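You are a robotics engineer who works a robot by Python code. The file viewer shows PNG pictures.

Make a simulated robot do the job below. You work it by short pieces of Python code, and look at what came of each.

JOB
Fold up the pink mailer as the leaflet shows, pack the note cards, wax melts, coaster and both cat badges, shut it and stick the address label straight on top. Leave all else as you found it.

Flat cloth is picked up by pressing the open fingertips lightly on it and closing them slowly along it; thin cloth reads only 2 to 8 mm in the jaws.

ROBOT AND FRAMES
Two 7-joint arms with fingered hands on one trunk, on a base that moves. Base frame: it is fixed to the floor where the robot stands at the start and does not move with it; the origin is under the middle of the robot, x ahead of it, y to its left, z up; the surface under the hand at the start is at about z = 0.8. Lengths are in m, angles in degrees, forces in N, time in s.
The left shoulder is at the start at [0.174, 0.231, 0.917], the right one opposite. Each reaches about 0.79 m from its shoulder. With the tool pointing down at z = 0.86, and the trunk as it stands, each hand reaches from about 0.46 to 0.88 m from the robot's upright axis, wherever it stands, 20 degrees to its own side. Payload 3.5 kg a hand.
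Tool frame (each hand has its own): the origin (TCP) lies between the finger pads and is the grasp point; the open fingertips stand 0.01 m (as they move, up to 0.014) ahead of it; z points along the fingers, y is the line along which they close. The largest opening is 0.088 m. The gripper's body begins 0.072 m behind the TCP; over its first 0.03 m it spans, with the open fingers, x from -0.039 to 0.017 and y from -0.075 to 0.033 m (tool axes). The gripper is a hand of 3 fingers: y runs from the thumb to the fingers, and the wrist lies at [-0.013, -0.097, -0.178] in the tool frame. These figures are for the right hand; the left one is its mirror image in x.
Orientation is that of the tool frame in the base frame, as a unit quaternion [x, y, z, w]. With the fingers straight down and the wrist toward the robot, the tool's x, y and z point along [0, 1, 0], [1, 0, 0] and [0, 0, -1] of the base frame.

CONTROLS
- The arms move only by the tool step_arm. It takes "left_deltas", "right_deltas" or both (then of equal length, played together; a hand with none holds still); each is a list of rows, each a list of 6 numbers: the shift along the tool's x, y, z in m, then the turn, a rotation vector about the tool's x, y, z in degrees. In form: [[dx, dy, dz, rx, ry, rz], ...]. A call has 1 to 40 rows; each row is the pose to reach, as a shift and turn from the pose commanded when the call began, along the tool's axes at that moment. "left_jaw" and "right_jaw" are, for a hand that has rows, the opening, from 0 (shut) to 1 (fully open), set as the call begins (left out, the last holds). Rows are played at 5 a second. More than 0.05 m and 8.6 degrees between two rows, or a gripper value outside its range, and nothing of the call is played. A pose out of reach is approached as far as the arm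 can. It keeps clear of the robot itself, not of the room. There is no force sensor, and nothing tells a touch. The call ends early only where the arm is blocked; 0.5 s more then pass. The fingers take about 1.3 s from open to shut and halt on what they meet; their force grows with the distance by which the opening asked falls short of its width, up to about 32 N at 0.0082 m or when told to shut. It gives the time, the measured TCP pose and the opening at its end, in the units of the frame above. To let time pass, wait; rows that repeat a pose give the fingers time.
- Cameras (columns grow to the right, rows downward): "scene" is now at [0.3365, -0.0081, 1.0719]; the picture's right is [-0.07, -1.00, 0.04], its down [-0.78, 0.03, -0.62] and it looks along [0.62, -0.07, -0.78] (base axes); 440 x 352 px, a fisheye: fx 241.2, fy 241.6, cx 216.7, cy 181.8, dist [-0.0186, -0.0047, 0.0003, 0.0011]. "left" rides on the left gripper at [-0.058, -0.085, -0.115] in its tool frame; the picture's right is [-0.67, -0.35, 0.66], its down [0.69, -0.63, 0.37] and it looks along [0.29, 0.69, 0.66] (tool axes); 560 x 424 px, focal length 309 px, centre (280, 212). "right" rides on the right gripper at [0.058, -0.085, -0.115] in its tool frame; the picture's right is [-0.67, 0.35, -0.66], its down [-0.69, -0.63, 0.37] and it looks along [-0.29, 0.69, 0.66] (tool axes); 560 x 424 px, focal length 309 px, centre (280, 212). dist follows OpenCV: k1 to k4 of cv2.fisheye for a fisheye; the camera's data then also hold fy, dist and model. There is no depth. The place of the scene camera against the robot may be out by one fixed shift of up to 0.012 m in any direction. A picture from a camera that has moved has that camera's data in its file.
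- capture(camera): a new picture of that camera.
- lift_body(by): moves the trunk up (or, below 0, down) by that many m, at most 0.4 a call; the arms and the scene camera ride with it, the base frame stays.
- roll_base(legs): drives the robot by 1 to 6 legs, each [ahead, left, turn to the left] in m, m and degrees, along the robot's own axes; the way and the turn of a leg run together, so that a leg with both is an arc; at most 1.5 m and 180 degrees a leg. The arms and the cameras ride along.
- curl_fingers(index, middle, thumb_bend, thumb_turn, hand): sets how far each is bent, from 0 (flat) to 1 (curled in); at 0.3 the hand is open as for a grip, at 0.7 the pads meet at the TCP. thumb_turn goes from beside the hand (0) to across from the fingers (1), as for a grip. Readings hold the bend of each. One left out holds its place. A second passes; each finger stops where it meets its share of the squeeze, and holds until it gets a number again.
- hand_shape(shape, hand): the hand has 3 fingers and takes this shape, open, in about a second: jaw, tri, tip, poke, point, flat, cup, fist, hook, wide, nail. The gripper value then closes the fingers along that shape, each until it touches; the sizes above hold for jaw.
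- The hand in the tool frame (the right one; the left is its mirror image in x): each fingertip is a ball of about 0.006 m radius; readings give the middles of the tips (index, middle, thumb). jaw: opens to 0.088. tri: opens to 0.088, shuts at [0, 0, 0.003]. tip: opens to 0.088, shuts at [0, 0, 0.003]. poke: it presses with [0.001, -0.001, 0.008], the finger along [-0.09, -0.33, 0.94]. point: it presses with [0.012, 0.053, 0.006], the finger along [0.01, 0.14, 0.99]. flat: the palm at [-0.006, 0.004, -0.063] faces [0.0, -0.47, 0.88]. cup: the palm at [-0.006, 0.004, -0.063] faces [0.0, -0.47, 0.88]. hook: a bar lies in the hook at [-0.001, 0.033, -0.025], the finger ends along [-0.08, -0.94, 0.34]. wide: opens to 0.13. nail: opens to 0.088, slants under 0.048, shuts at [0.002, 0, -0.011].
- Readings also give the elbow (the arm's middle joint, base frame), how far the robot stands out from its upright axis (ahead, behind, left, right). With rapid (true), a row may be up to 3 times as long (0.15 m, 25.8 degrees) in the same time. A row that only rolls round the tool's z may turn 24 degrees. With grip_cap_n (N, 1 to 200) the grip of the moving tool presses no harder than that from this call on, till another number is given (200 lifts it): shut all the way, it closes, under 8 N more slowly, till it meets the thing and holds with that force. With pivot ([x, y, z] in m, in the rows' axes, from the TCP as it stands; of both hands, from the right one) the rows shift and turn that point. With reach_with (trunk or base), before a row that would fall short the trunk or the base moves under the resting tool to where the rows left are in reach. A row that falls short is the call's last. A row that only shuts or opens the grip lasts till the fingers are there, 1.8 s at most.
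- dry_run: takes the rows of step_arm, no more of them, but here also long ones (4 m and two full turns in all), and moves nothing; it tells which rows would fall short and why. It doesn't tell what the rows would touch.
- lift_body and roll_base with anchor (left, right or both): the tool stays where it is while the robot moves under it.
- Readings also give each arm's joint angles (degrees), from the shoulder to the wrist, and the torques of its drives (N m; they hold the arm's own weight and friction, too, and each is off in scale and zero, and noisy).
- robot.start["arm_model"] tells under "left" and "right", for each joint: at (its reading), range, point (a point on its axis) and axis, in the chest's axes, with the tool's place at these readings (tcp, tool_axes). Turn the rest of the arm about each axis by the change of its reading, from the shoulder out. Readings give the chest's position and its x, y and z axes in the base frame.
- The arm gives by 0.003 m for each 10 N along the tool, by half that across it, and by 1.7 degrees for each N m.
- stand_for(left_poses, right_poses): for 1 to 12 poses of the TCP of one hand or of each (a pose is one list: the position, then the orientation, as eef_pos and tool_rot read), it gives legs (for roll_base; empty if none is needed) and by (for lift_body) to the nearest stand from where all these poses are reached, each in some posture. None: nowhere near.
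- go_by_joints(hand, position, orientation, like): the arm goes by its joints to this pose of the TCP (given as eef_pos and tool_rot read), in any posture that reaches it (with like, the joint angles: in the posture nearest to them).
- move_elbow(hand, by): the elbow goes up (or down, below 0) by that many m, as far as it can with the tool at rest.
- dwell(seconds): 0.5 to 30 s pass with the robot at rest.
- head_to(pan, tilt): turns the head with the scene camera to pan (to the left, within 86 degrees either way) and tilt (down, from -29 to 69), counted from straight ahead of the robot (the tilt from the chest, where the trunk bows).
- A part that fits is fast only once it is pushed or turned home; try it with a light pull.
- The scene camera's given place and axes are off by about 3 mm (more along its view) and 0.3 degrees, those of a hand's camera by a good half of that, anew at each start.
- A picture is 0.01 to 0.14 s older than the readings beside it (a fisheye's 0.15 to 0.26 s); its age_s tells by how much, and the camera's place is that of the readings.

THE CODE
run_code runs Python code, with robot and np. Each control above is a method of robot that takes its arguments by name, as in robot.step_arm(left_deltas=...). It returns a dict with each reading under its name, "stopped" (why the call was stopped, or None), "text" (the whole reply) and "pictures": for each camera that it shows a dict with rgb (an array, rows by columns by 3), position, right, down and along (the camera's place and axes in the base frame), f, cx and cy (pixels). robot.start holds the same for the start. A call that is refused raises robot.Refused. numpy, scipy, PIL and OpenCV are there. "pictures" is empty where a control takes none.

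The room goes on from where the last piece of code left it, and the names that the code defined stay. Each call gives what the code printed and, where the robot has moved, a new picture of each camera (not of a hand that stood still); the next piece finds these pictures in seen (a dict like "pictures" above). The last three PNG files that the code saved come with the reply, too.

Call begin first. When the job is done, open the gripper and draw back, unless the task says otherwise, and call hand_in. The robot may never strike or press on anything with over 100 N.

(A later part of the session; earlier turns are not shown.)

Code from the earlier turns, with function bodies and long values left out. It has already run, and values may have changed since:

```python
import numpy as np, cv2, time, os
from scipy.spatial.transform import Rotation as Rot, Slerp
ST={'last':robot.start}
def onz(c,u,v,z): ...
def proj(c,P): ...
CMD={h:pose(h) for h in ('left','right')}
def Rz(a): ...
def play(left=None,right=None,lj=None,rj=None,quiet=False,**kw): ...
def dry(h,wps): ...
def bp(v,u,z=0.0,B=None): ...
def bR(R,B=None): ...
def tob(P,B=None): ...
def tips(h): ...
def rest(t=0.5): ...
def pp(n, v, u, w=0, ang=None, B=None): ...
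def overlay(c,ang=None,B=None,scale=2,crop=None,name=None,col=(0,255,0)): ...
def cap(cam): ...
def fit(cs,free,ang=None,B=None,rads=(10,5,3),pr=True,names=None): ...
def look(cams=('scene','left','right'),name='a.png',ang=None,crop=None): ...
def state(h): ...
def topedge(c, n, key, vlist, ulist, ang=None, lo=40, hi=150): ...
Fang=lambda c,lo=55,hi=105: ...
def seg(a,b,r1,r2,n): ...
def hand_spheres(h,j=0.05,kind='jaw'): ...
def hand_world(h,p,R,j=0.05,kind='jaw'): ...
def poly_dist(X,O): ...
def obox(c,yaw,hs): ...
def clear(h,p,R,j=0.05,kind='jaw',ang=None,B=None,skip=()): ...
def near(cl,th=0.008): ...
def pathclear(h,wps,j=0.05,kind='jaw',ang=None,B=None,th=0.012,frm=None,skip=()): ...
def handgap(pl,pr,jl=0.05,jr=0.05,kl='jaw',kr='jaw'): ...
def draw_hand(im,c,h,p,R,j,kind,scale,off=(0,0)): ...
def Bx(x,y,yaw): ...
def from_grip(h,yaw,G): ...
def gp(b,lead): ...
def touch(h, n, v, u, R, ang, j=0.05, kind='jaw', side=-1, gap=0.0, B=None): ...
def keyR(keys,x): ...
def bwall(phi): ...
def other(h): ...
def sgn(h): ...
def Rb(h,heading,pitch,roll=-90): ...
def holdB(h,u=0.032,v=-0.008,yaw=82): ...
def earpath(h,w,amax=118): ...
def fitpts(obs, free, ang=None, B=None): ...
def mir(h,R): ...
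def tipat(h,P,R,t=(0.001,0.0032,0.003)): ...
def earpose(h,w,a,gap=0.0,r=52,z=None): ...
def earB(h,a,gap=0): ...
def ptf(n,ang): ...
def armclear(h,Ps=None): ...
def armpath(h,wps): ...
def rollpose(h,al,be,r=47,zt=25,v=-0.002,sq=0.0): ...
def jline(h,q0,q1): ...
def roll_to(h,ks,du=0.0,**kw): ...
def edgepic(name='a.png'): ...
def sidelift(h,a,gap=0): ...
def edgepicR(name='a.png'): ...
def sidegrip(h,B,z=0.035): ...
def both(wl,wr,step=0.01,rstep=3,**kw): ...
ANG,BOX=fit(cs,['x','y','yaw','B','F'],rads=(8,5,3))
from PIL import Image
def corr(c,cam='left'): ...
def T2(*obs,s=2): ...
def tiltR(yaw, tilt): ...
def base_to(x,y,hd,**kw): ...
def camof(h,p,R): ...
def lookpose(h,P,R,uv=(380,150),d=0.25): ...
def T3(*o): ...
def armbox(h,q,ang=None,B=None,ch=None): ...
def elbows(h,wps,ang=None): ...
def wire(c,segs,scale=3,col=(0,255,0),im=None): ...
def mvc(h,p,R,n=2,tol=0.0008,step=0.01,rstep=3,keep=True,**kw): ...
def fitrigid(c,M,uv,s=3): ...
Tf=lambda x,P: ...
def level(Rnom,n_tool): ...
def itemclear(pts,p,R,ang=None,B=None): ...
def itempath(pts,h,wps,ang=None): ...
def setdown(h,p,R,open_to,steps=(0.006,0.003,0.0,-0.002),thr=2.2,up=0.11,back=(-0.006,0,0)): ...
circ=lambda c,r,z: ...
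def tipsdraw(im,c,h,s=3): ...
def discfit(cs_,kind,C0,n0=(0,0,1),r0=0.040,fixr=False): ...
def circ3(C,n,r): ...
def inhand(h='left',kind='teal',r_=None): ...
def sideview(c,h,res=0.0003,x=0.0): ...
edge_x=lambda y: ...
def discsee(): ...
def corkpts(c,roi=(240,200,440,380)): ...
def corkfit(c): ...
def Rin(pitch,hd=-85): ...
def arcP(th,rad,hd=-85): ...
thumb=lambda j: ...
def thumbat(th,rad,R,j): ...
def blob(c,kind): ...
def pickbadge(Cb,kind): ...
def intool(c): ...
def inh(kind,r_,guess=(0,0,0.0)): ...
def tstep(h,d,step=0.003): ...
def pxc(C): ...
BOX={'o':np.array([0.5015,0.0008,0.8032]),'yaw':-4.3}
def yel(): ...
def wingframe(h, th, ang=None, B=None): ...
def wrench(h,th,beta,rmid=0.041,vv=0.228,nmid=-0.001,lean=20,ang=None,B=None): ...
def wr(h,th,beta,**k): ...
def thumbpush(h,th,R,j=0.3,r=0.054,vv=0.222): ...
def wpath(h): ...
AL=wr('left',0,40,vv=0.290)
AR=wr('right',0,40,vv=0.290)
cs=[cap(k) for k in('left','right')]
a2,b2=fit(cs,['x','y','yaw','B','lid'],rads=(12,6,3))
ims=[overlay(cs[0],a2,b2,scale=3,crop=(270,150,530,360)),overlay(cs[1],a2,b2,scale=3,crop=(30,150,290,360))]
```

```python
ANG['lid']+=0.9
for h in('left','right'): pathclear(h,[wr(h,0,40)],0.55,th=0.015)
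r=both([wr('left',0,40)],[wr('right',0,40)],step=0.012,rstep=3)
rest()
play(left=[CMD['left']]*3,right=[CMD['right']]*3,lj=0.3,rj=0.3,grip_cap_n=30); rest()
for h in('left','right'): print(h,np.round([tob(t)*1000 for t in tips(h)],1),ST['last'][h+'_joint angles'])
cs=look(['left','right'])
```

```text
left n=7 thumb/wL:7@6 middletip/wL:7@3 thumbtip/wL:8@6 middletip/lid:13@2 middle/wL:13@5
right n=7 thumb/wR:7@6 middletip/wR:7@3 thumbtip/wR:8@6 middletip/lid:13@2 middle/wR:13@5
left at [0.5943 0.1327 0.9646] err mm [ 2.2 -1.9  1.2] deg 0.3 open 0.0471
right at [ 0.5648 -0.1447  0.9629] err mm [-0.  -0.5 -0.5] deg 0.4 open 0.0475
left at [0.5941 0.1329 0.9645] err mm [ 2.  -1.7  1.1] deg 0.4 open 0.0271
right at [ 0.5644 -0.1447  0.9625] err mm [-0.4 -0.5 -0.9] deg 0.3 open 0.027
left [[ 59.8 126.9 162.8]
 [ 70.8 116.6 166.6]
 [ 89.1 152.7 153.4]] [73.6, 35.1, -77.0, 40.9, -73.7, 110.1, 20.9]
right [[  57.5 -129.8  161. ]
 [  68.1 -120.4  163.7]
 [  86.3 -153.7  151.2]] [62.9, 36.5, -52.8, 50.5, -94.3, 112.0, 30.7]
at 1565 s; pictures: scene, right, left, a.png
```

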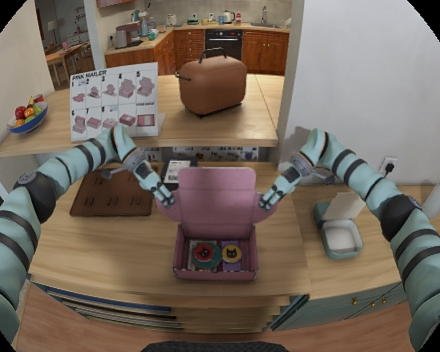

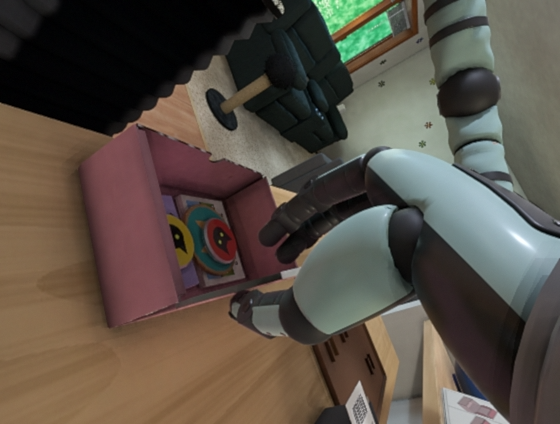

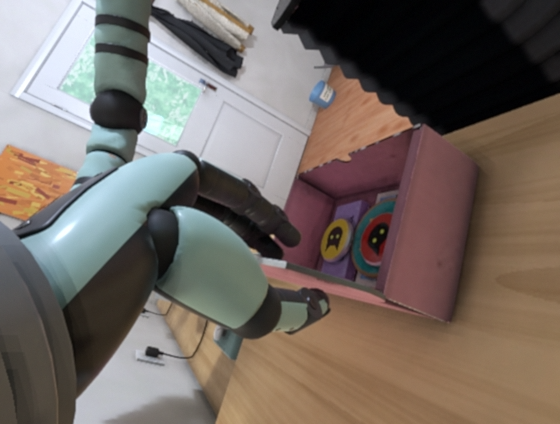

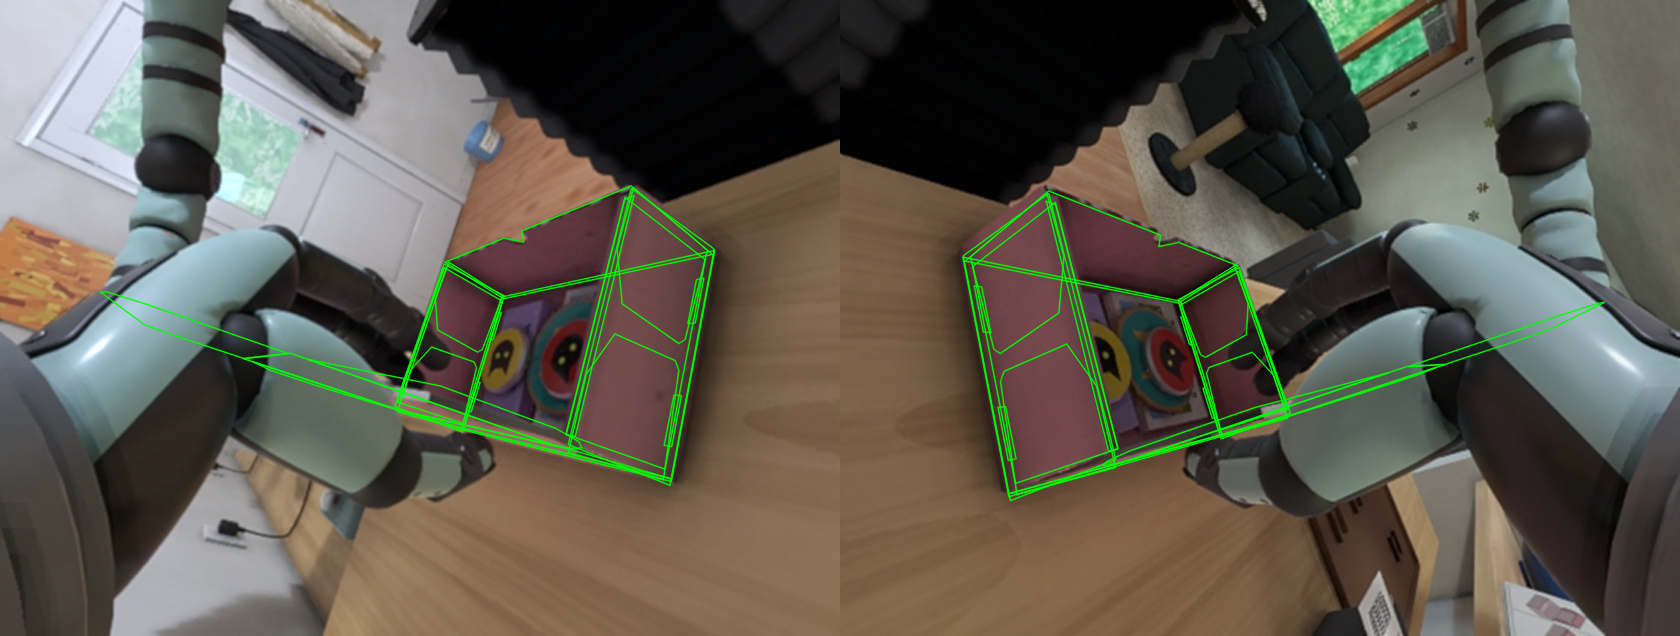

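```python
def wseq(h,lst): return [wr(h,th,be) for th,be in lst]
lst=[(0,36),(8,34),(16,32),(25,31),(35,30)]
print(dry('left',wseq('left',lst)).split('\n')[0]); print(dry('right',wseq('right',lst)).split('\n')[0])
r=both(wseq('left',lst),wseq('right',lst),step=0.005,rstep=2)
rest()
for h in('left','right'): print(h,np.round([tob(t)*1000 for t in tips(h)],1),ST['last'][h+'_joint angles'],ST['last'][h+'_opening'])
a=dict(ANG,wL=35,wR=35)
cs=look(['scene','left'],ang=a)
```

```text
every row is in reach
every row is in reach
left at [0.567  0.1269 0.9646] err mm [-0.8 -0.4  0.5] deg 0.3 open 0.0266
right at [ 0.5418 -0.1321  0.9643] err mm [-0.6  0.2  0.2] deg 0.3 open 0.0248
left [[ 45.8 110.3 163.3]
 [ 59.6 112.3 164.2]
 [ 48.3 149.  153.1]] [57.6, 58.1, -66.4, 90.2, -66.1, 46.1, 93.2] 0.0265
right [[  46.4 -111.1  163.1]
 [  60.5 -111.6  164.6]
 [  50.5 -148.4  154.4]] [35.6, 43.7, -29.7, 93.8, -106.8, 70.5, 101.5] 0.0255
at 1570 s; pictures: scene, right, left, a.png
```

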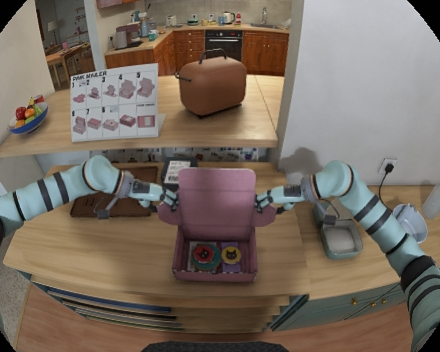

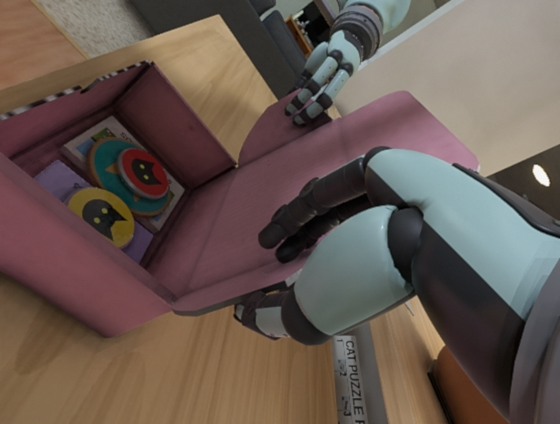

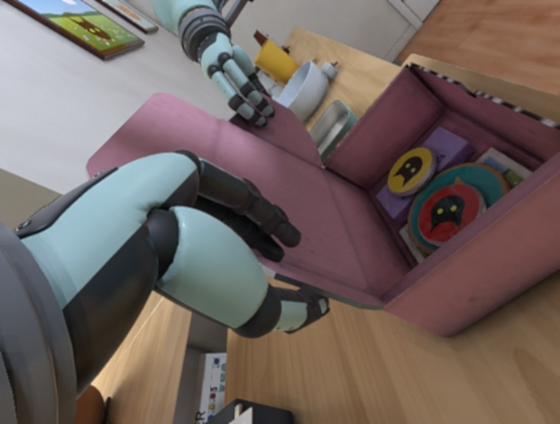

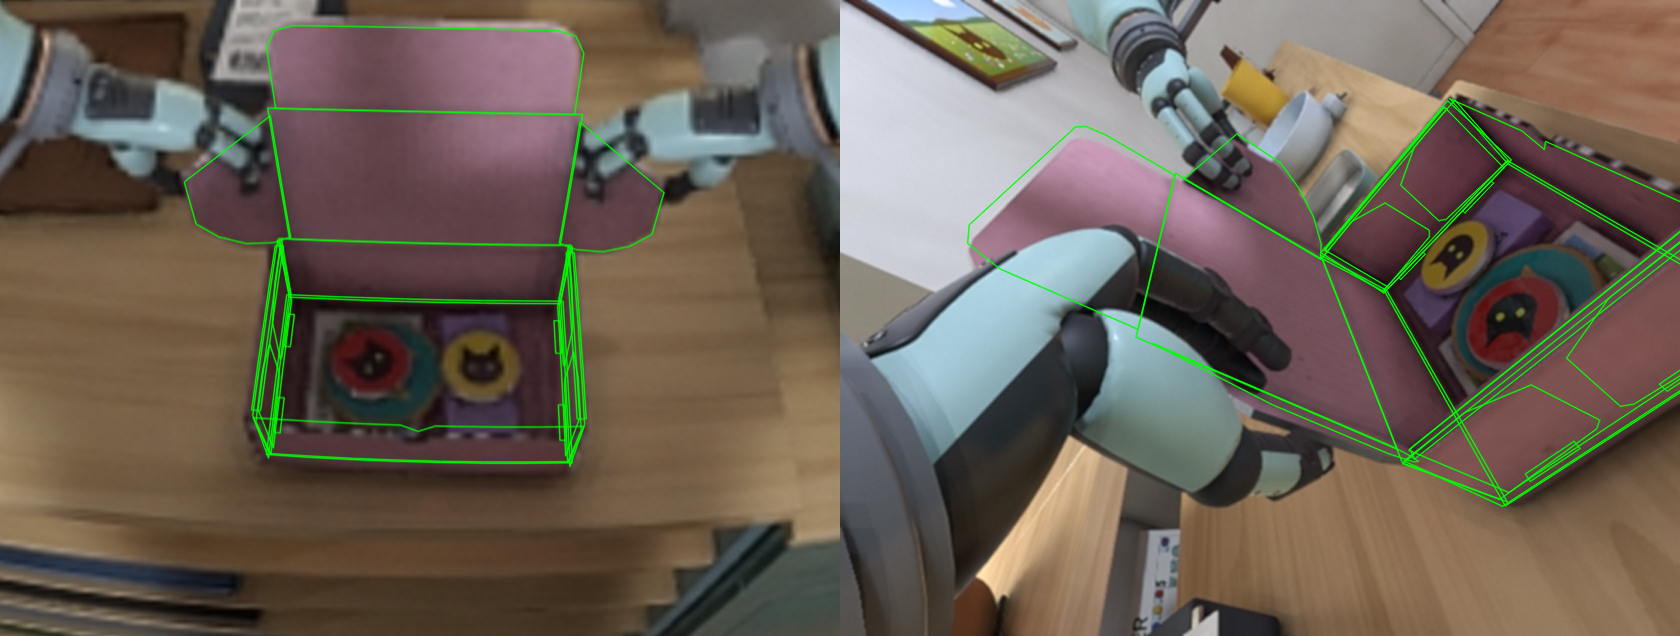

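```python
def state(free=('x','y','yaw','lid','wL','wR'),a0=None,cams=('scene','left','right'),rads=(14,8,4,3),show=('left','right'),B=None):
    cs=[cap(k) for k in cams]
    a,b=fit(cs,list(free),ang=a0 or ANG,B=B,rads=rads)
    ims=[]
    for c in cs:
        if c['cam'] not in show: continue
        if c['cam']=='scene':
            u,v=proj(c,bp(0.02,0,0.05)); u=int(np.clip(u,105,335)); v=int(np.clip(v,80,272))
            ims.append(cv2.resize(overlay(c,a,b,scale=4,crop=(u-105,v-80,u+105,v+80)),(840,636)))
        else: ims.append(overlay(c,a,b,scale=1.5))
    Image.fromarray(np.hstack(ims)).save('a.png'); return a,b,cs
a,b,cs=state(a0=dict(ANG,wL=28,wR=28))
```

```text
fit [0.4979 0.0039 0.8032] yaw -5.2 {'lid': -1.9, 'wL': 32.6, 'wR': 28.8} res [0.83, 1.2, 0.49] {'F': 14, 'B': 6, 'lid': 4, 'T': 95, 'eFL': 6, 'eBL': 3, 'wL': 41, 'SL': 37, 'sL': 31, 'IL': 13, 'eFR': 4, 'eBR': 9, 'wR': 33, 'SR': 56, 'sR': 41, 'IR': 20}
at 1570 s; pictures: a.png
```

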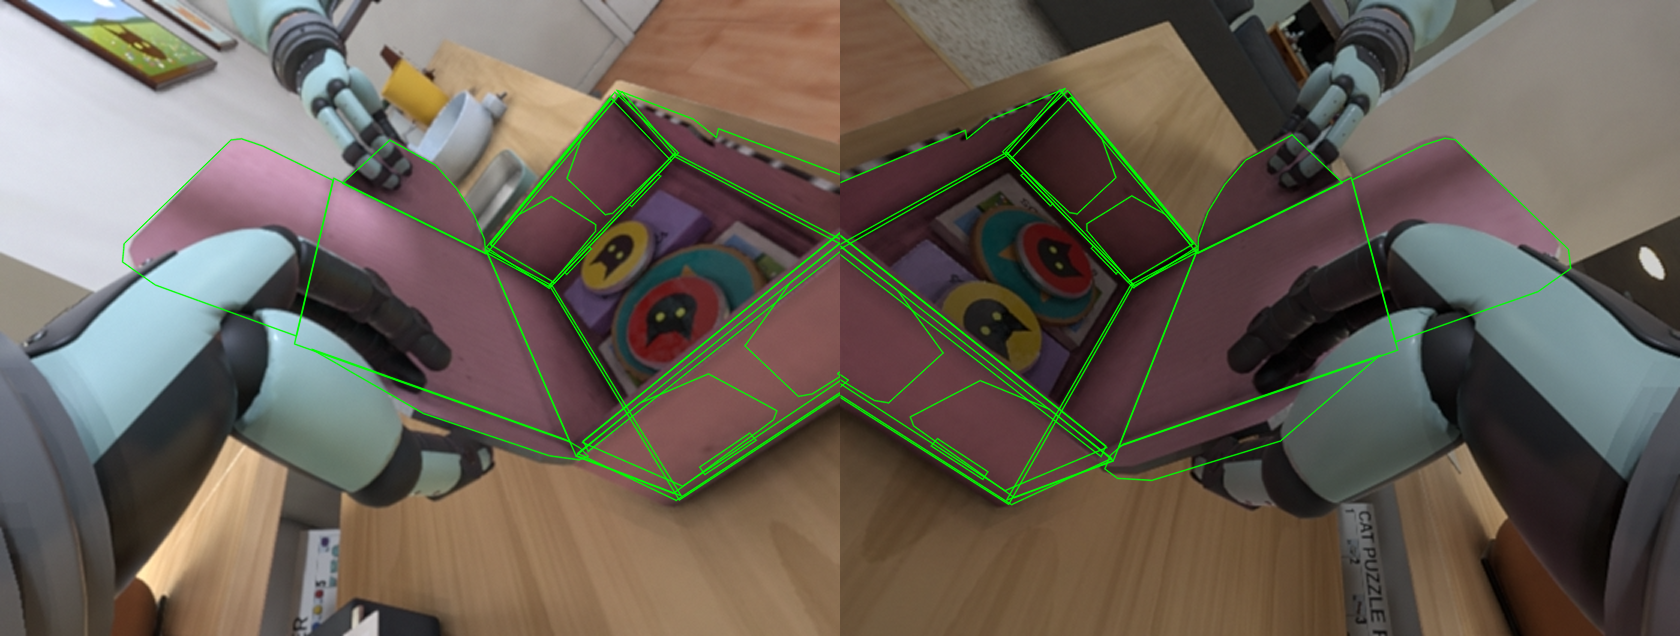

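```python
lst=[(45,30),(55,30),(65,30),(75,30)]
print(dry('left',wseq('left',lst)).split('\n')[0]); print(dry('right',wseq('right',lst)).split('\n')[0])
r=both(wseq('left',lst),wseq('right',lst),step=0.005,rstep=1.5)
rest()
for h in('left','right'): print(h,np.round([tob(t)*1000 for t in tips(h)],1),ST['last'][h+'_joint angles'],ST['last'][h+'_opening'])
a,b,cs=state(a0=dict(a,wL=70,wR=68),B=b)
```

```text
every row is in reach
every row is in reach
left at [0.5515 0.1042 0.9664] err mm [0.6 0.3 1.8] deg 0.5 open 0.0276
right at [ 0.5307 -0.1074  0.9652] err mm [ 0.3 -1.3  0.6] deg 1.0 open 0.0261
left [[ 46.3  88.8 164.9]
 [ 56.4 100.  166.3]
 [ 23.1 120.3 155.3]] [32.0, 44.0, -37.9, 115.4, -158.7, 61.2, 173.1] 0.0256
right [[  46.   -89.9  163.6]
 [  56.7  -97.5  165.2]
 [  25.3 -122.7  155.9]] [28.6, 41.1, -34.3, 117.4, -164.0, 66.2, 171.8] 0.0261
fit [0.4962 0.0055 0.8032] yaw -6.5 {'lid': -2.2, 'wL': 74.8, 'wR': 69.4} res [0.59, 1.86, 1.61] {'base': 6, 'F': 16, 'lid': 3, 'T': 65, 'eFL': 12, 'eBL': 3, 'wL': 26, 'SL': 47, 'sL': 33, 'IL': 1, 'eFR': 7, 'eBR': 3, 'wR': 16, 'SR': 51, 'sR': 36, 'IR': 2, 'B': 16}
at 1578 s; pictures: scene, right, left, a.png
```

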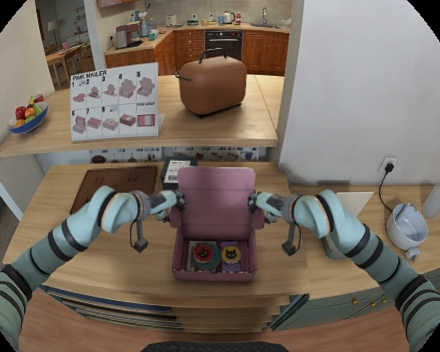

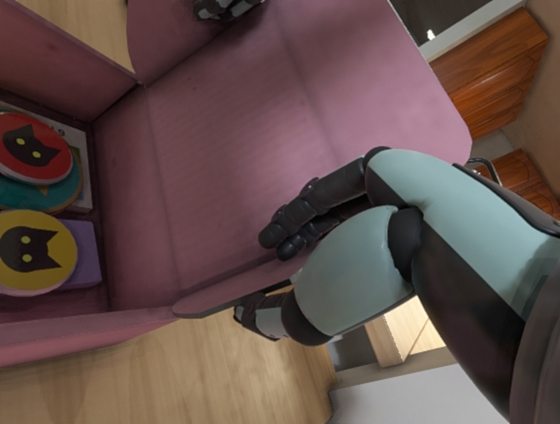

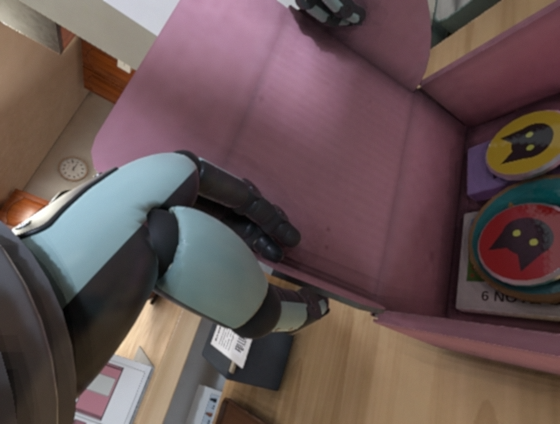

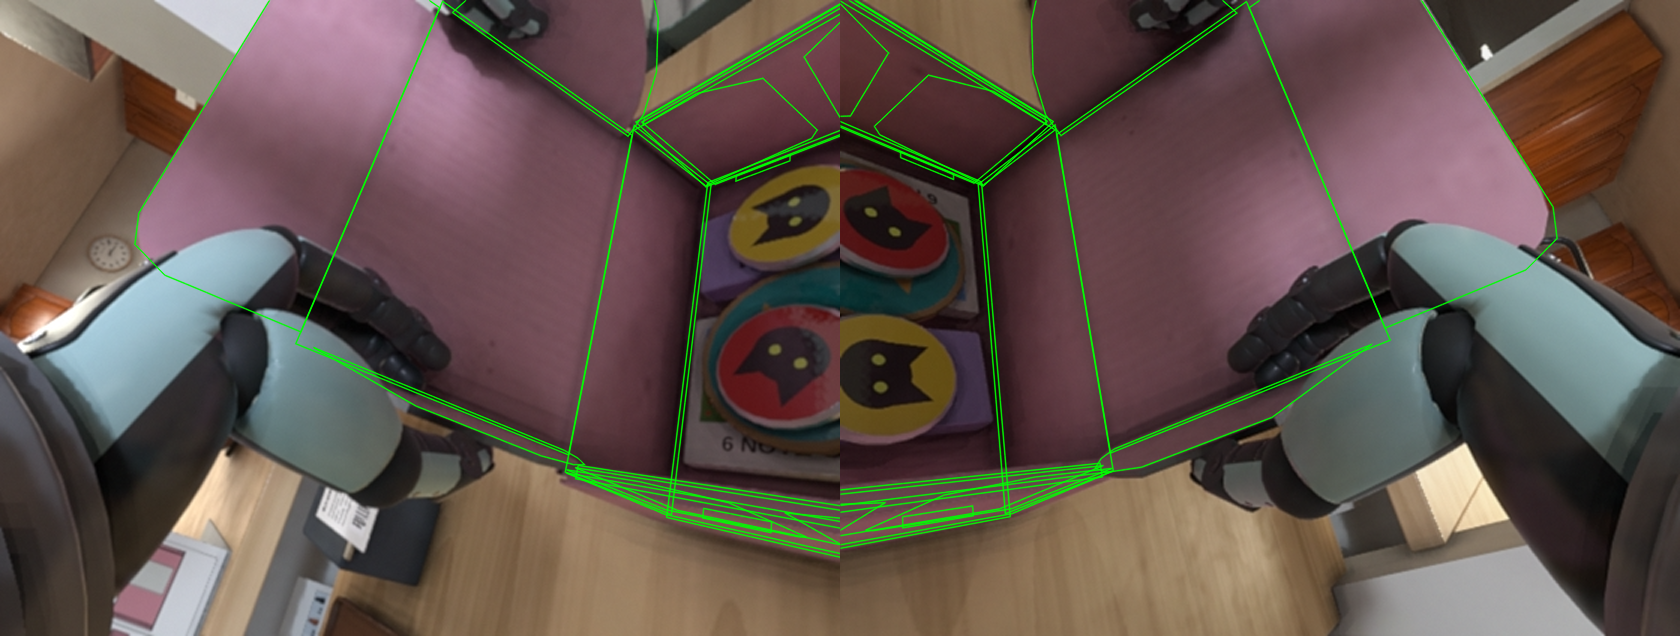

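```python
R75={h:CMD[h][1] for h in('left','right')}
W={h:[thumbpush(h,th,R75[h],r=0.052) for th in(85,95,106)] for h in R75}
for h in W: print(dry(h,W[h]).split('\n')[0])
print([j['range'] for j in robot.start['arm_model']['left']['joints']] if 'joints' in robot.start['arm_model']['left'] else robot.start['arm_model']['left'])
r=both(W['left'],W['right'],step=0.004,rstep=1.5)
rest()
for h in('left','right'): print(h,np.round([tob(t)*1000 for t in tips(h)],1),ST['last'][h+'_joint angles'],ST['last'][h+'_opening'])
t_w=ST['last']['time_s']
a,b,cs=state(a0=dict(a,wL=102,wR=100),B=b,show=('scene','left'))
```

```text
every row is in reach
right hand would fall short: row 1, 2, 3 (row 1: joint 5, 7 at its end (1 is at the shoulder); short by 0.011 m and 1.0 degrees; another posture of the arm reaches the last pose; with reach_with the robot looks for a place from which the rows are in reach)
{'at': [122.84, 88.28, -41.96, 119.26, 142.35, -131.51, 108.85], 'range': [[-66.0, 170.0], [-23.0, 147.0], [-147.0, 147.0], [2.0, 144.0], [-164.0, 164.0], [-164.0, 164.0], [-172.0, 172.0]], 'point': [[0.0351, 0.1728, -0.0004], [0.0516, 0.2311, 0.0291], [0.076, 0.3081, 0.0696], [0.1365, 0.4734, 0.1891], [0.1428, 0.4104, 0.2613], [0.1382, 0.2459, 0.3646], [0.1881, 0.2459, 0.3415]], 'axis': [[0.0016, -0.9553, -0.2957], [-0.5464, -0.2485, 0.7998], [-0.2699, -0.8518, -0.449], [0.9549, -0.1768, -0.2385], [0.0239, 0.8465, -0.5318], [-0.7993, 0.2791, -0.5323], [-0.9069, -0.0012, 0.4214]], 'slides': [False, False, False, False, False, False, False], 'tcp': [0.3074, 0.2334, 0.2533], 'tool_axes': [[-0.0011, 1.0, 0.0004], [0.8823, 0.0008, 0.4706], [0.4706, 0.0008, -0.8823]], 'A': array([[ 0.0016, -0.9553, -0.2957],
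       [-0.5464, -0.2485,  0.7998],
       [-0.2699, -0.8518, -0.449 ],
       [ 0.9549, -0.1768, -0.2385],
       [ 0.0239,  0.8465, -0.5318],
       [-0.7993,  0.2791, -0.5323],
       [-0.9069, -0.0012,  0.4214]]), 'P': array([[ 0.0351,  0.1728, -0.0004],
       [ 0.0516,  0.2311,  0.0291],
       [ 0.076 ,  0.3081,  0.0696],
       [ 0.1365,  0.4734,  0.1891],
       [ 0.1428,  0.4104,  0.2613],
       [ 0.1382,  0.2459,  0.3646],
       [ 0.1881,  0.2459,  0.3415]]), 'q0': array([ 122.84,   88.28,  -41.96,  119.26,  142.35, -131.51,  108.85]), 'lo': array([ -66.,  -23., -147.,    2., -164., -164., -172.]), 'hi': array([170., 147., 147., 144., 164., 164., 172.]), 'R0': array([[-0.0011,  0.8823,  0.4706],
       [ 1.    ,  0.0008,  0.0008],
       [ 0.0004,  0.4706, -0.8823]])}
left at [0.5513 0.0967 0.9631] err mm [ 1.8 20.6 -0.2] deg 0.3 open 0.0264
right at [ 0.5311 -0.1066  0.9648] err mm [ -3.3 -28.    1.5] deg 0.7 open 0.0259
!! short/blocked: ['right hand out of reach, approached as far as the arm can: row 2 (row 2: joint 5, 7 at its end (1 is at the shoulder); short by 0.005 m and 1.0 degrees)', "left joints allow a turn about the tool's z of: [290.0, 0.0]", "right joints allow a turn about the tool's z of: [0.0, -290.0]"]
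left [[ 47.   81.3 161.5]
 [ 57.   92.7 162.9]
 [ 24.7 112.4 151.4]] [30.2, 39.9, -35.0, 114.7, -160.9, 64.4, 169.0] 0.0259
right [[  46.4  -89.1  163.2]
 [  57.9  -97.6  165.2]
 [  25.5 -120.7  155.3]] [28.7, 40.8, -34.4, 117.1, -164.3, 66.2, 171.9] 0.0259
fit [0.5091 0.0033 0.8032] yaw -7.5 {'lid': 1.1, 'wL': 78.8, 'wR': 73.0} res [0.9, 0.52, 1.45] {'base': 9, 'F': 14, 'lid': 3, 'T': 50, 'eFL': 8, 'eBL': 2, 'wL': 8, 'SL': 47, 'sL': 34, 'IL': 2, 'eFR': 8, 'eBR': 2, 'wR': 18, 'SR': 48, 'sR': 34, 'B': 12}
at 1580 s; pictures: scene, left, a.png
```

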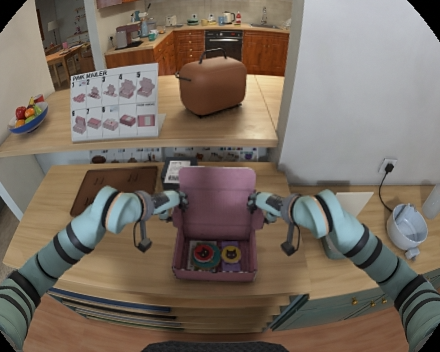

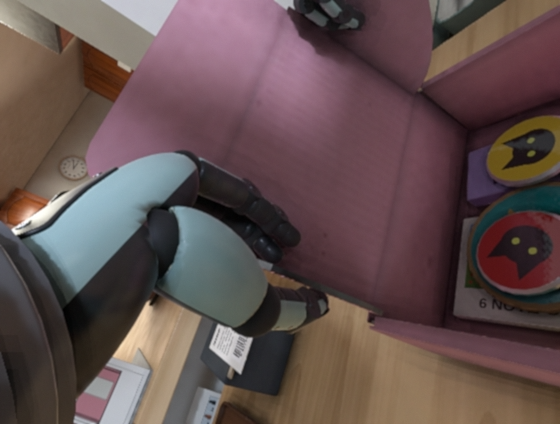

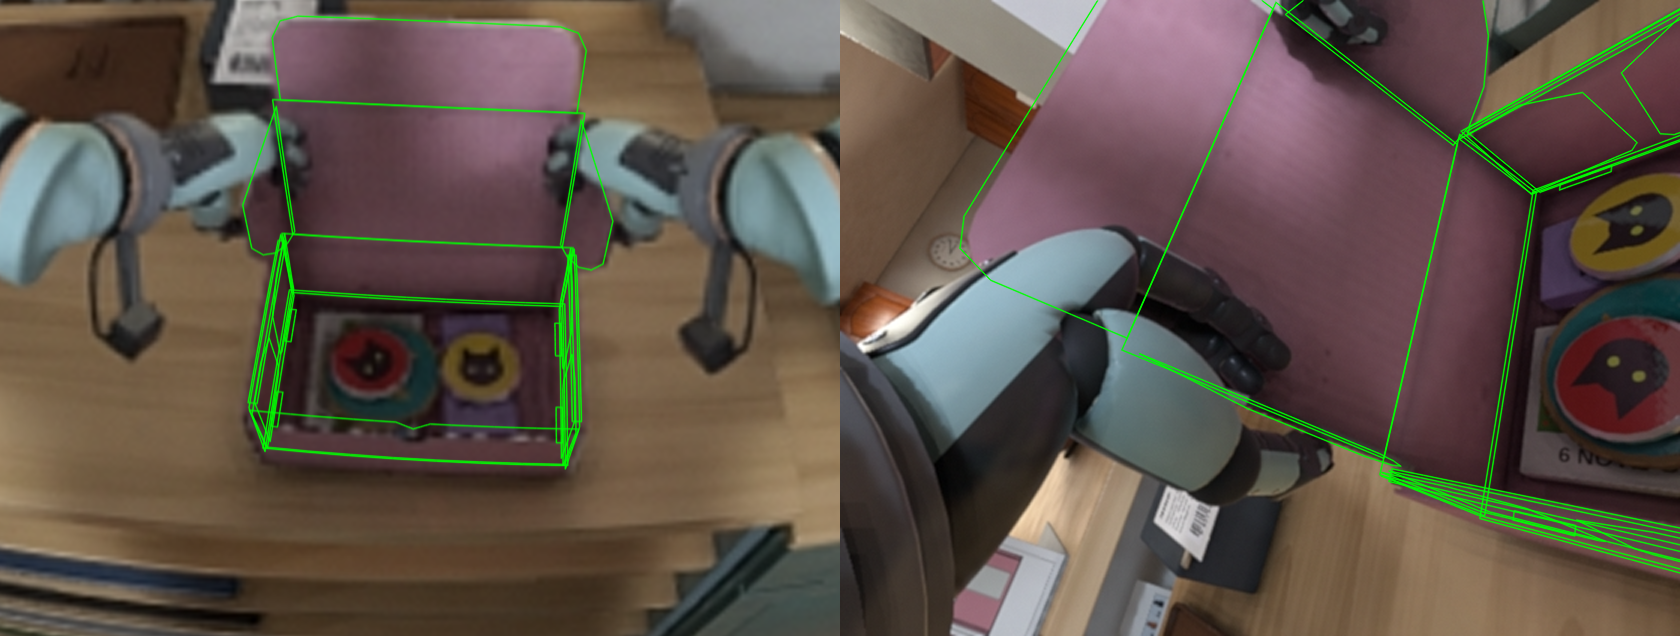

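```python
for tb in(68,62,55):
    RR={h:wr(h,tb,30)[1] for h in('left','right')}
    W={h:[thumbpush(h,th,RR[h],r=0.052) for th in(86,96,106)] for h in RR}
    for h in W: print(tb,h,dry(h,W[h]).split('\n')[0][:150])
    for th,(p,R) in zip((86,96,106),W['left']):
        c=clear('left',p,R,0.3,'jaw',dict(ANG,wL=th)); print('   ',th,' '.join('%s/%s:%.0f'%(k[0],k[1],v*1000) for k,v in sorted(c.items(),key=lambda kv:kv[1]) if v<0.02))
    print(handgap(W['left'][-1],W['right'][-1],0.3,0.3))
```

```text
68 left every row is in reach
68 right every row is in reach
    86 thumbtip/wL:0 thumb/wL:2 middletip/wL:7 middle/wL:12 middle/lid:13 middle/T:14 middletip/lid:14 indextip/wL:16
    96 thumbtip/wL:0 thumb/wL:3 middletip/wL:12 middle/lid:14 middle/T:15 middletip/lid:15 middle/wL:17 indextip/wL:20
    106 thumbtip/wL:-0 thumb/wL:4 middle/lid:14 middle/T:15 middletip/lid:15 middletip/wL:16
(80, 'index', 'index')
62 left every row is in reach
62 right every row is in reach
    86 thumbtip/wL:-0 thumb/wL:3 middletip/wL:10 middle/wL:15 middle/lid:16 middletip/lid:17 middle/T:17 indextip/wL:18
    96 thumbtip/wL:-0 thumb/wL:4 middletip/wL:14 middle/lid:18 middletip/lid:18 middle/T:19 middle/wL:19
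    106 thumbtip/wL:-0 thumb/wL:5 middle/lid:17 middletip/lid:18 middletip/wL:18 middle/T:18
(77, 'index', 'index')
55 left every row is in reach
55 right every row is in reach
    86 thumbtip/wL:-0 thumb/wL:4 middletip/wL:13 middle/wL:18
    96 thumbtip/wL:-0 thumb/wL:5 middletip/wL:17
    106 thumbtip/wL:-0 thumb/wL:5
(75, 'index', 'index')
at 1580 s; pictures: scene
```

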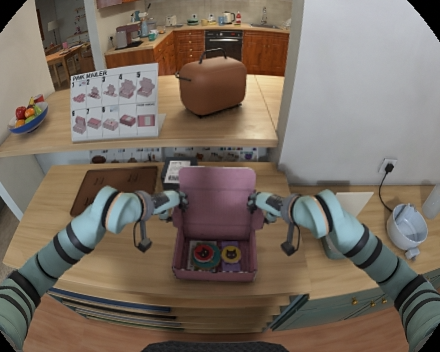

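```python
RR={h:wr(h,65,30)[1] for h in('left','right')}
W={h:[thumbpush(h,th,RR[h],r=0.051) for th in(88,97,106)] for h in RR}
r=both(W['left'],W['right'],step=0.004,rstep=2)
rest()
for h in('left','right'): print(h,np.round([tob(t)*1000 for t in tips(h)],1),ST['last'][h+'_joint angles'],ST['last'][h+'_opening'])
t_w=ST['last']['time_s']
a,b,cs=state(a0=dict(ANG,wL=103,wR=103),B={'o':np.array([0.501,0.003,0.8032]),'yaw':-5.6},show=('scene','left'))
```

```text
left at [0.5488 0.0764 0.962 ] err mm [ 0.9  1.7 -1.3] deg 0.4 open 0.0262
right at [ 0.5348 -0.0763  0.9638] err mm [1.7 0.6 0.5] deg 0.3 open 0.0272
left [[ 43.4  59.4 160.4]
 [ 55.2  68.9 161.9]
 [ 26.6  93.8 150.5]] [31.9, 38.0, -34.9, 111.1, -150.3, 62.4, 156.4] 0.0265
right [[ 44.2 -57.3 162.5]
 [ 55.8 -65.  164.4]
 [ 27.5 -91.4 152.2]] [29.3, 35.1, -32.3, 112.9, -156.0, 65.8, 157.8] 0.0264
fit [0.5019 0.005  0.8032] yaw -5.8 {'lid': -0.6, 'wL': 100.0, 'wR': 105.4} res [0.73, 1.51, 0.72] {'base': 2, 'F': 13, 'B': 9, 'lid': 16, 'T': 56, 'eFL': 11, 'eBL': 2, 'SL': 57, 'sL': 40, 'IL': 1, 'eFR': 6, 'eBR': 5, 'wR': 18, 'SR': 46, 'sR': 41, 'wL': 8}
at 1583 s; pictures: scene, right, left, a.png
```

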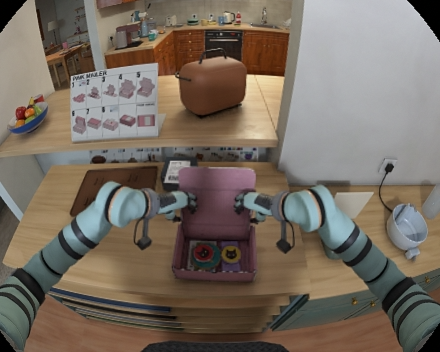

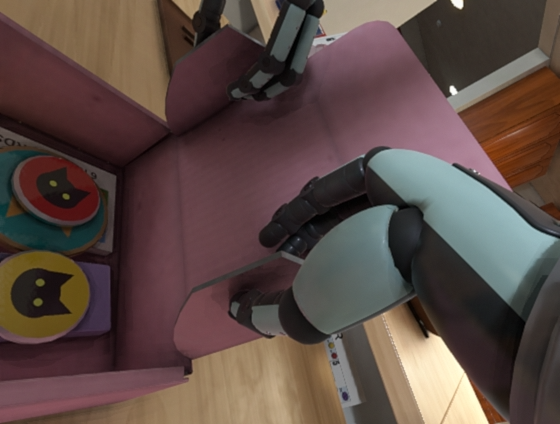

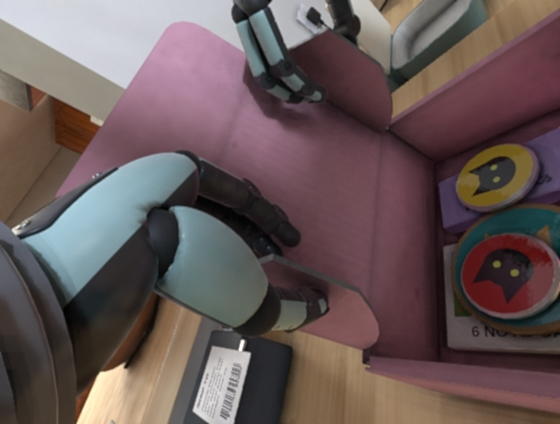

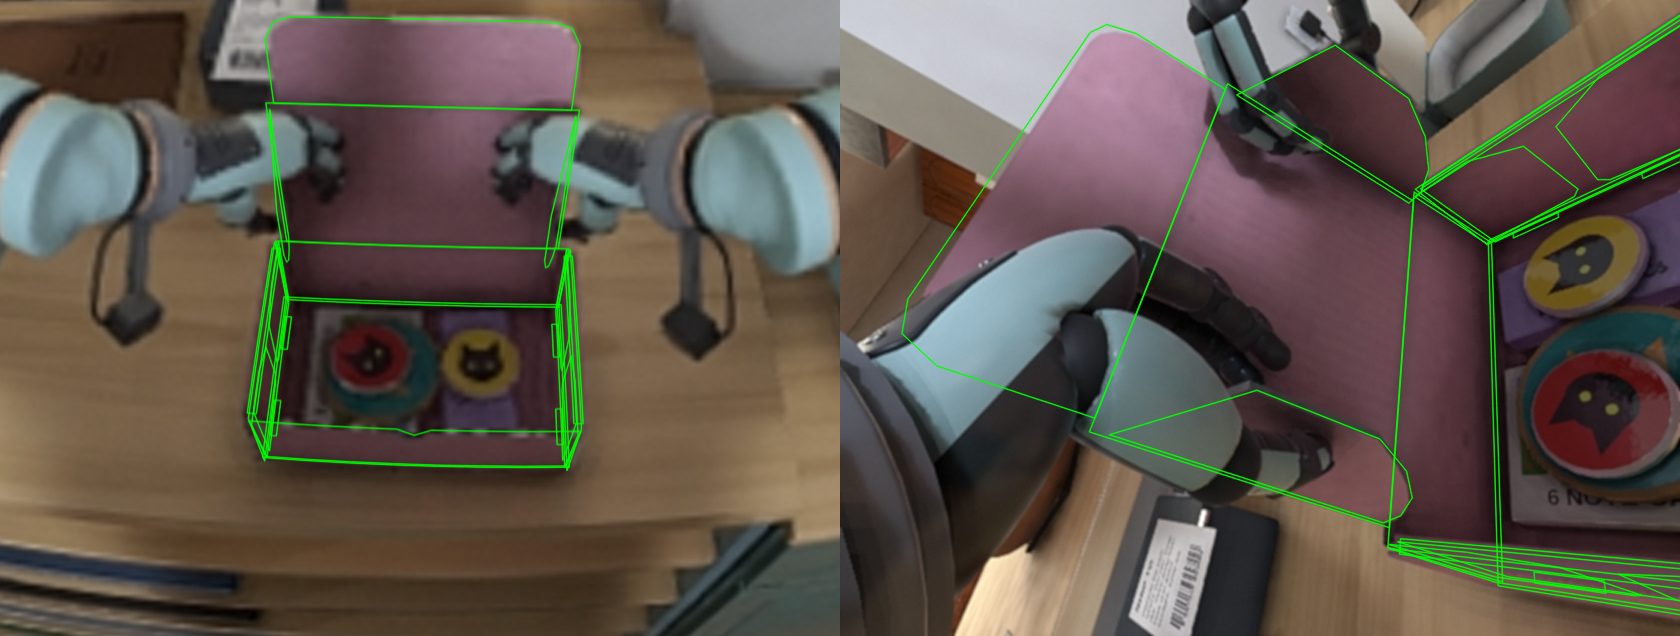

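```python
BOX.update(b); ANG['lid']=a['lid']
rest(7)
W={h:[thumbpush(h,th,RR[h],r=0.051) for th in(95,85,76)] for h in RR}
r=both(W['left'],W['right'],step=0.004,rstep=2,lj=0.45,rj=0.45)
rest(1)
for h in('left','right'): print(h,np.round([tob(t)*1000 for t in tips(h)],1),ST['last'][h+'_opening'])
a,b,cs=state(a0=dict(ANG,wL=78,wR=78),show=('left','right'))
```

```text
left at [0.5561 0.1047 0.9649] err mm [ 0.8  1.9 -0.5] deg 0.4 open 0.0403
right at [ 0.5345 -0.1011  0.9651] err mm [ 0.1  0.3 -0.3] deg 0.3 open 0.0395
left [[ 55.1  80.6 165.3]
 [ 66.6  89.8 167.5]
 [ 29.6 125.  152.1]] 0.0403
right [[  52.9  -79.   165.1]
 [  65.2  -86.5  168.6]
 [  29.6 -122.7  152.7]] 0.0395
fit [0.5015 0.0061 0.8032] yaw -6.1 {'lid': 0.5, 'wL': 80.1, 'wR': 80.4} res [0.47, 2.66, 0.45] {'F': 13, 'T': 71, 'eFL': 12, 'eBL': 4, 'wL': 24, 'SL': 46, 'sL': 38, 'IL': 2, 'eFR': 5, 'eBR': 3, 'wR': 24, 'SR': 40, 'sR': 37, 'B': 2, 'base': 1, 'lid': 2}
at 1593 s; pictures: scene, right, left, a.png
```

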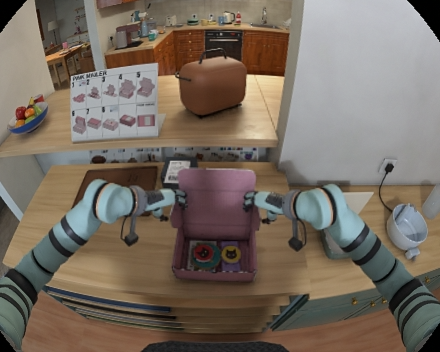

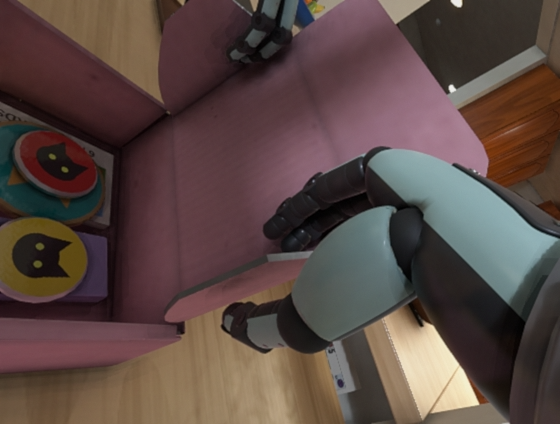

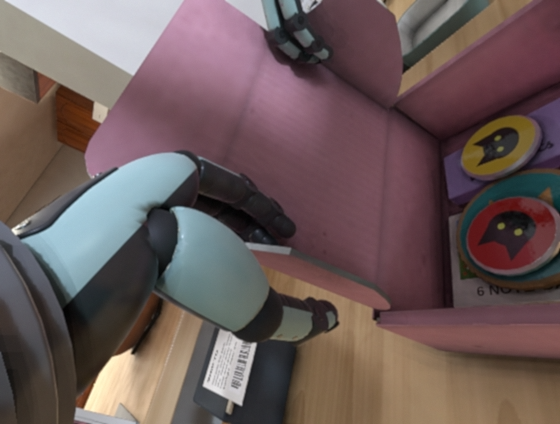

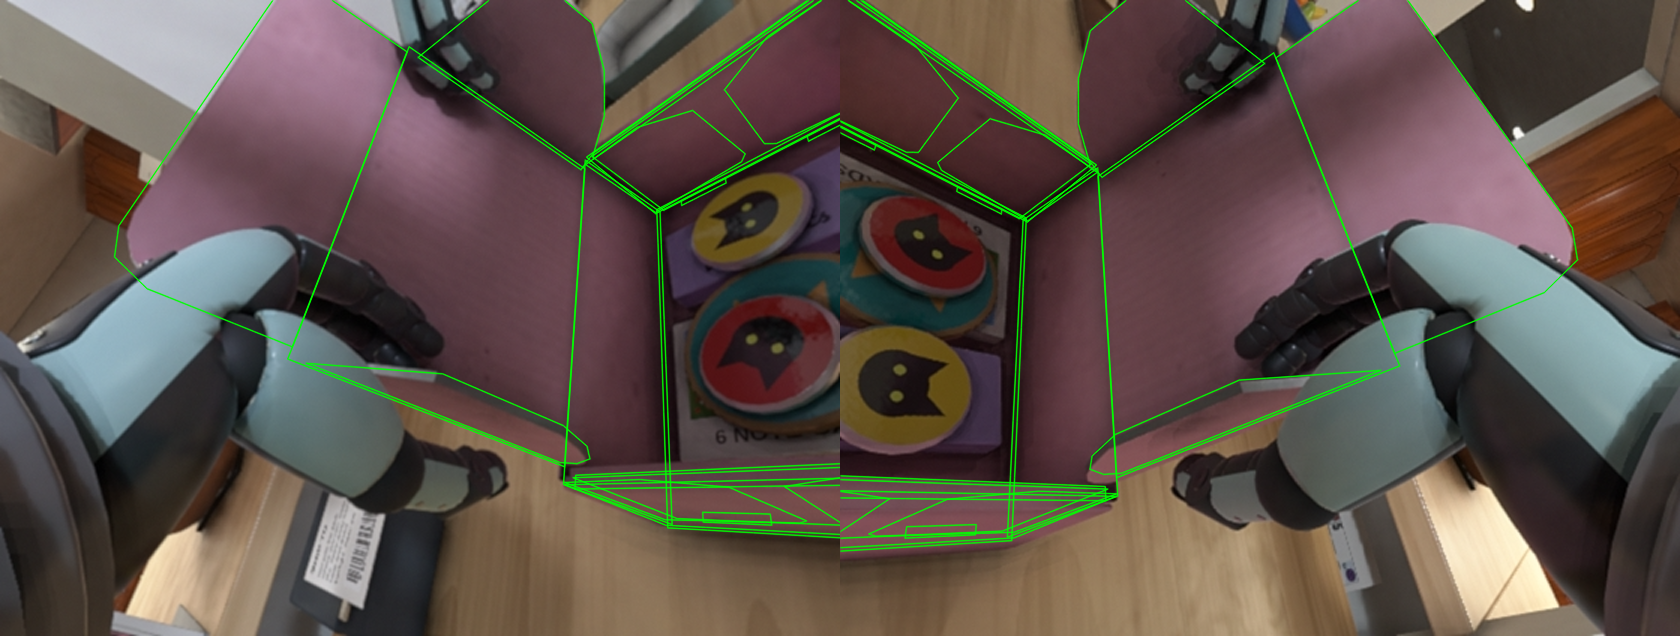

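```python
BOX.update(b); ANG.update(a)
W={}
for h in('left','right'):
    p,R=CMD[h]; s=1 if h=='left' else -1
    W[h]=[(p+bR(Rot.identity()).apply([-0.004,0,0.055]),R),(p+bR(Rot.identity()).apply([-0.03,s*0.09,0.11]),Rz(-s*15)*R)]
    pathclear(h,W[h],0.45,th=0.015); print(dry(h,W[h]).split('\n')[0][:150])
r=both(W['left'],W['right'],step=0.015,rstep=3)
rest(1)
a,b,cs=state(a0=ANG,show=('left','right'))
```

```text
left n=17 middletip/wL:7@0 thumbtip/wL:7@2 thumb/wL:8@0 middle/lid:9@0 middletip/lid:9@0 middle/T:10@0 middle/wL:11@0 middletip/T:12@2
every row is in reach
right n=17 middletip/wR:6@0 middle/lid:8@0 middletip/lid:8@0 thumbtip/wR:9@2 middle/T:10@0 middle/wR:10@0 thumb/wR:10@0 middletip/T:11@2
every row is in reach
left at [0.5361 0.196  1.0755] err mm [1.  0.6 0.1] deg 0.4 open 0.0403
right at [ 0.4977 -0.1869  1.0751] err mm [ 2.7  0.8 -0.3] deg 0.5 open 0.0391
fit [0.5018 0.0062 0.8032] yaw -5.9 {'lid': 1.2, 'wL': 80.1, 'wR': 79.7} res [0.44, 1.35, 0.74] {'base': 13, 'F': 23, 'lid': 11, 'T': 99, 'eFL': 10, 'eBL': 3, 'wL': 42, 'SL': 47, 'sL': 37, 'IL': 17, 'eFR': 12, 'eBR': 9, 'wR': 44, 'SR': 56, 'sR': 38, 'IR': 18, 'B': 8}
at 1597 s; pictures: scene, right, left, a.png
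```

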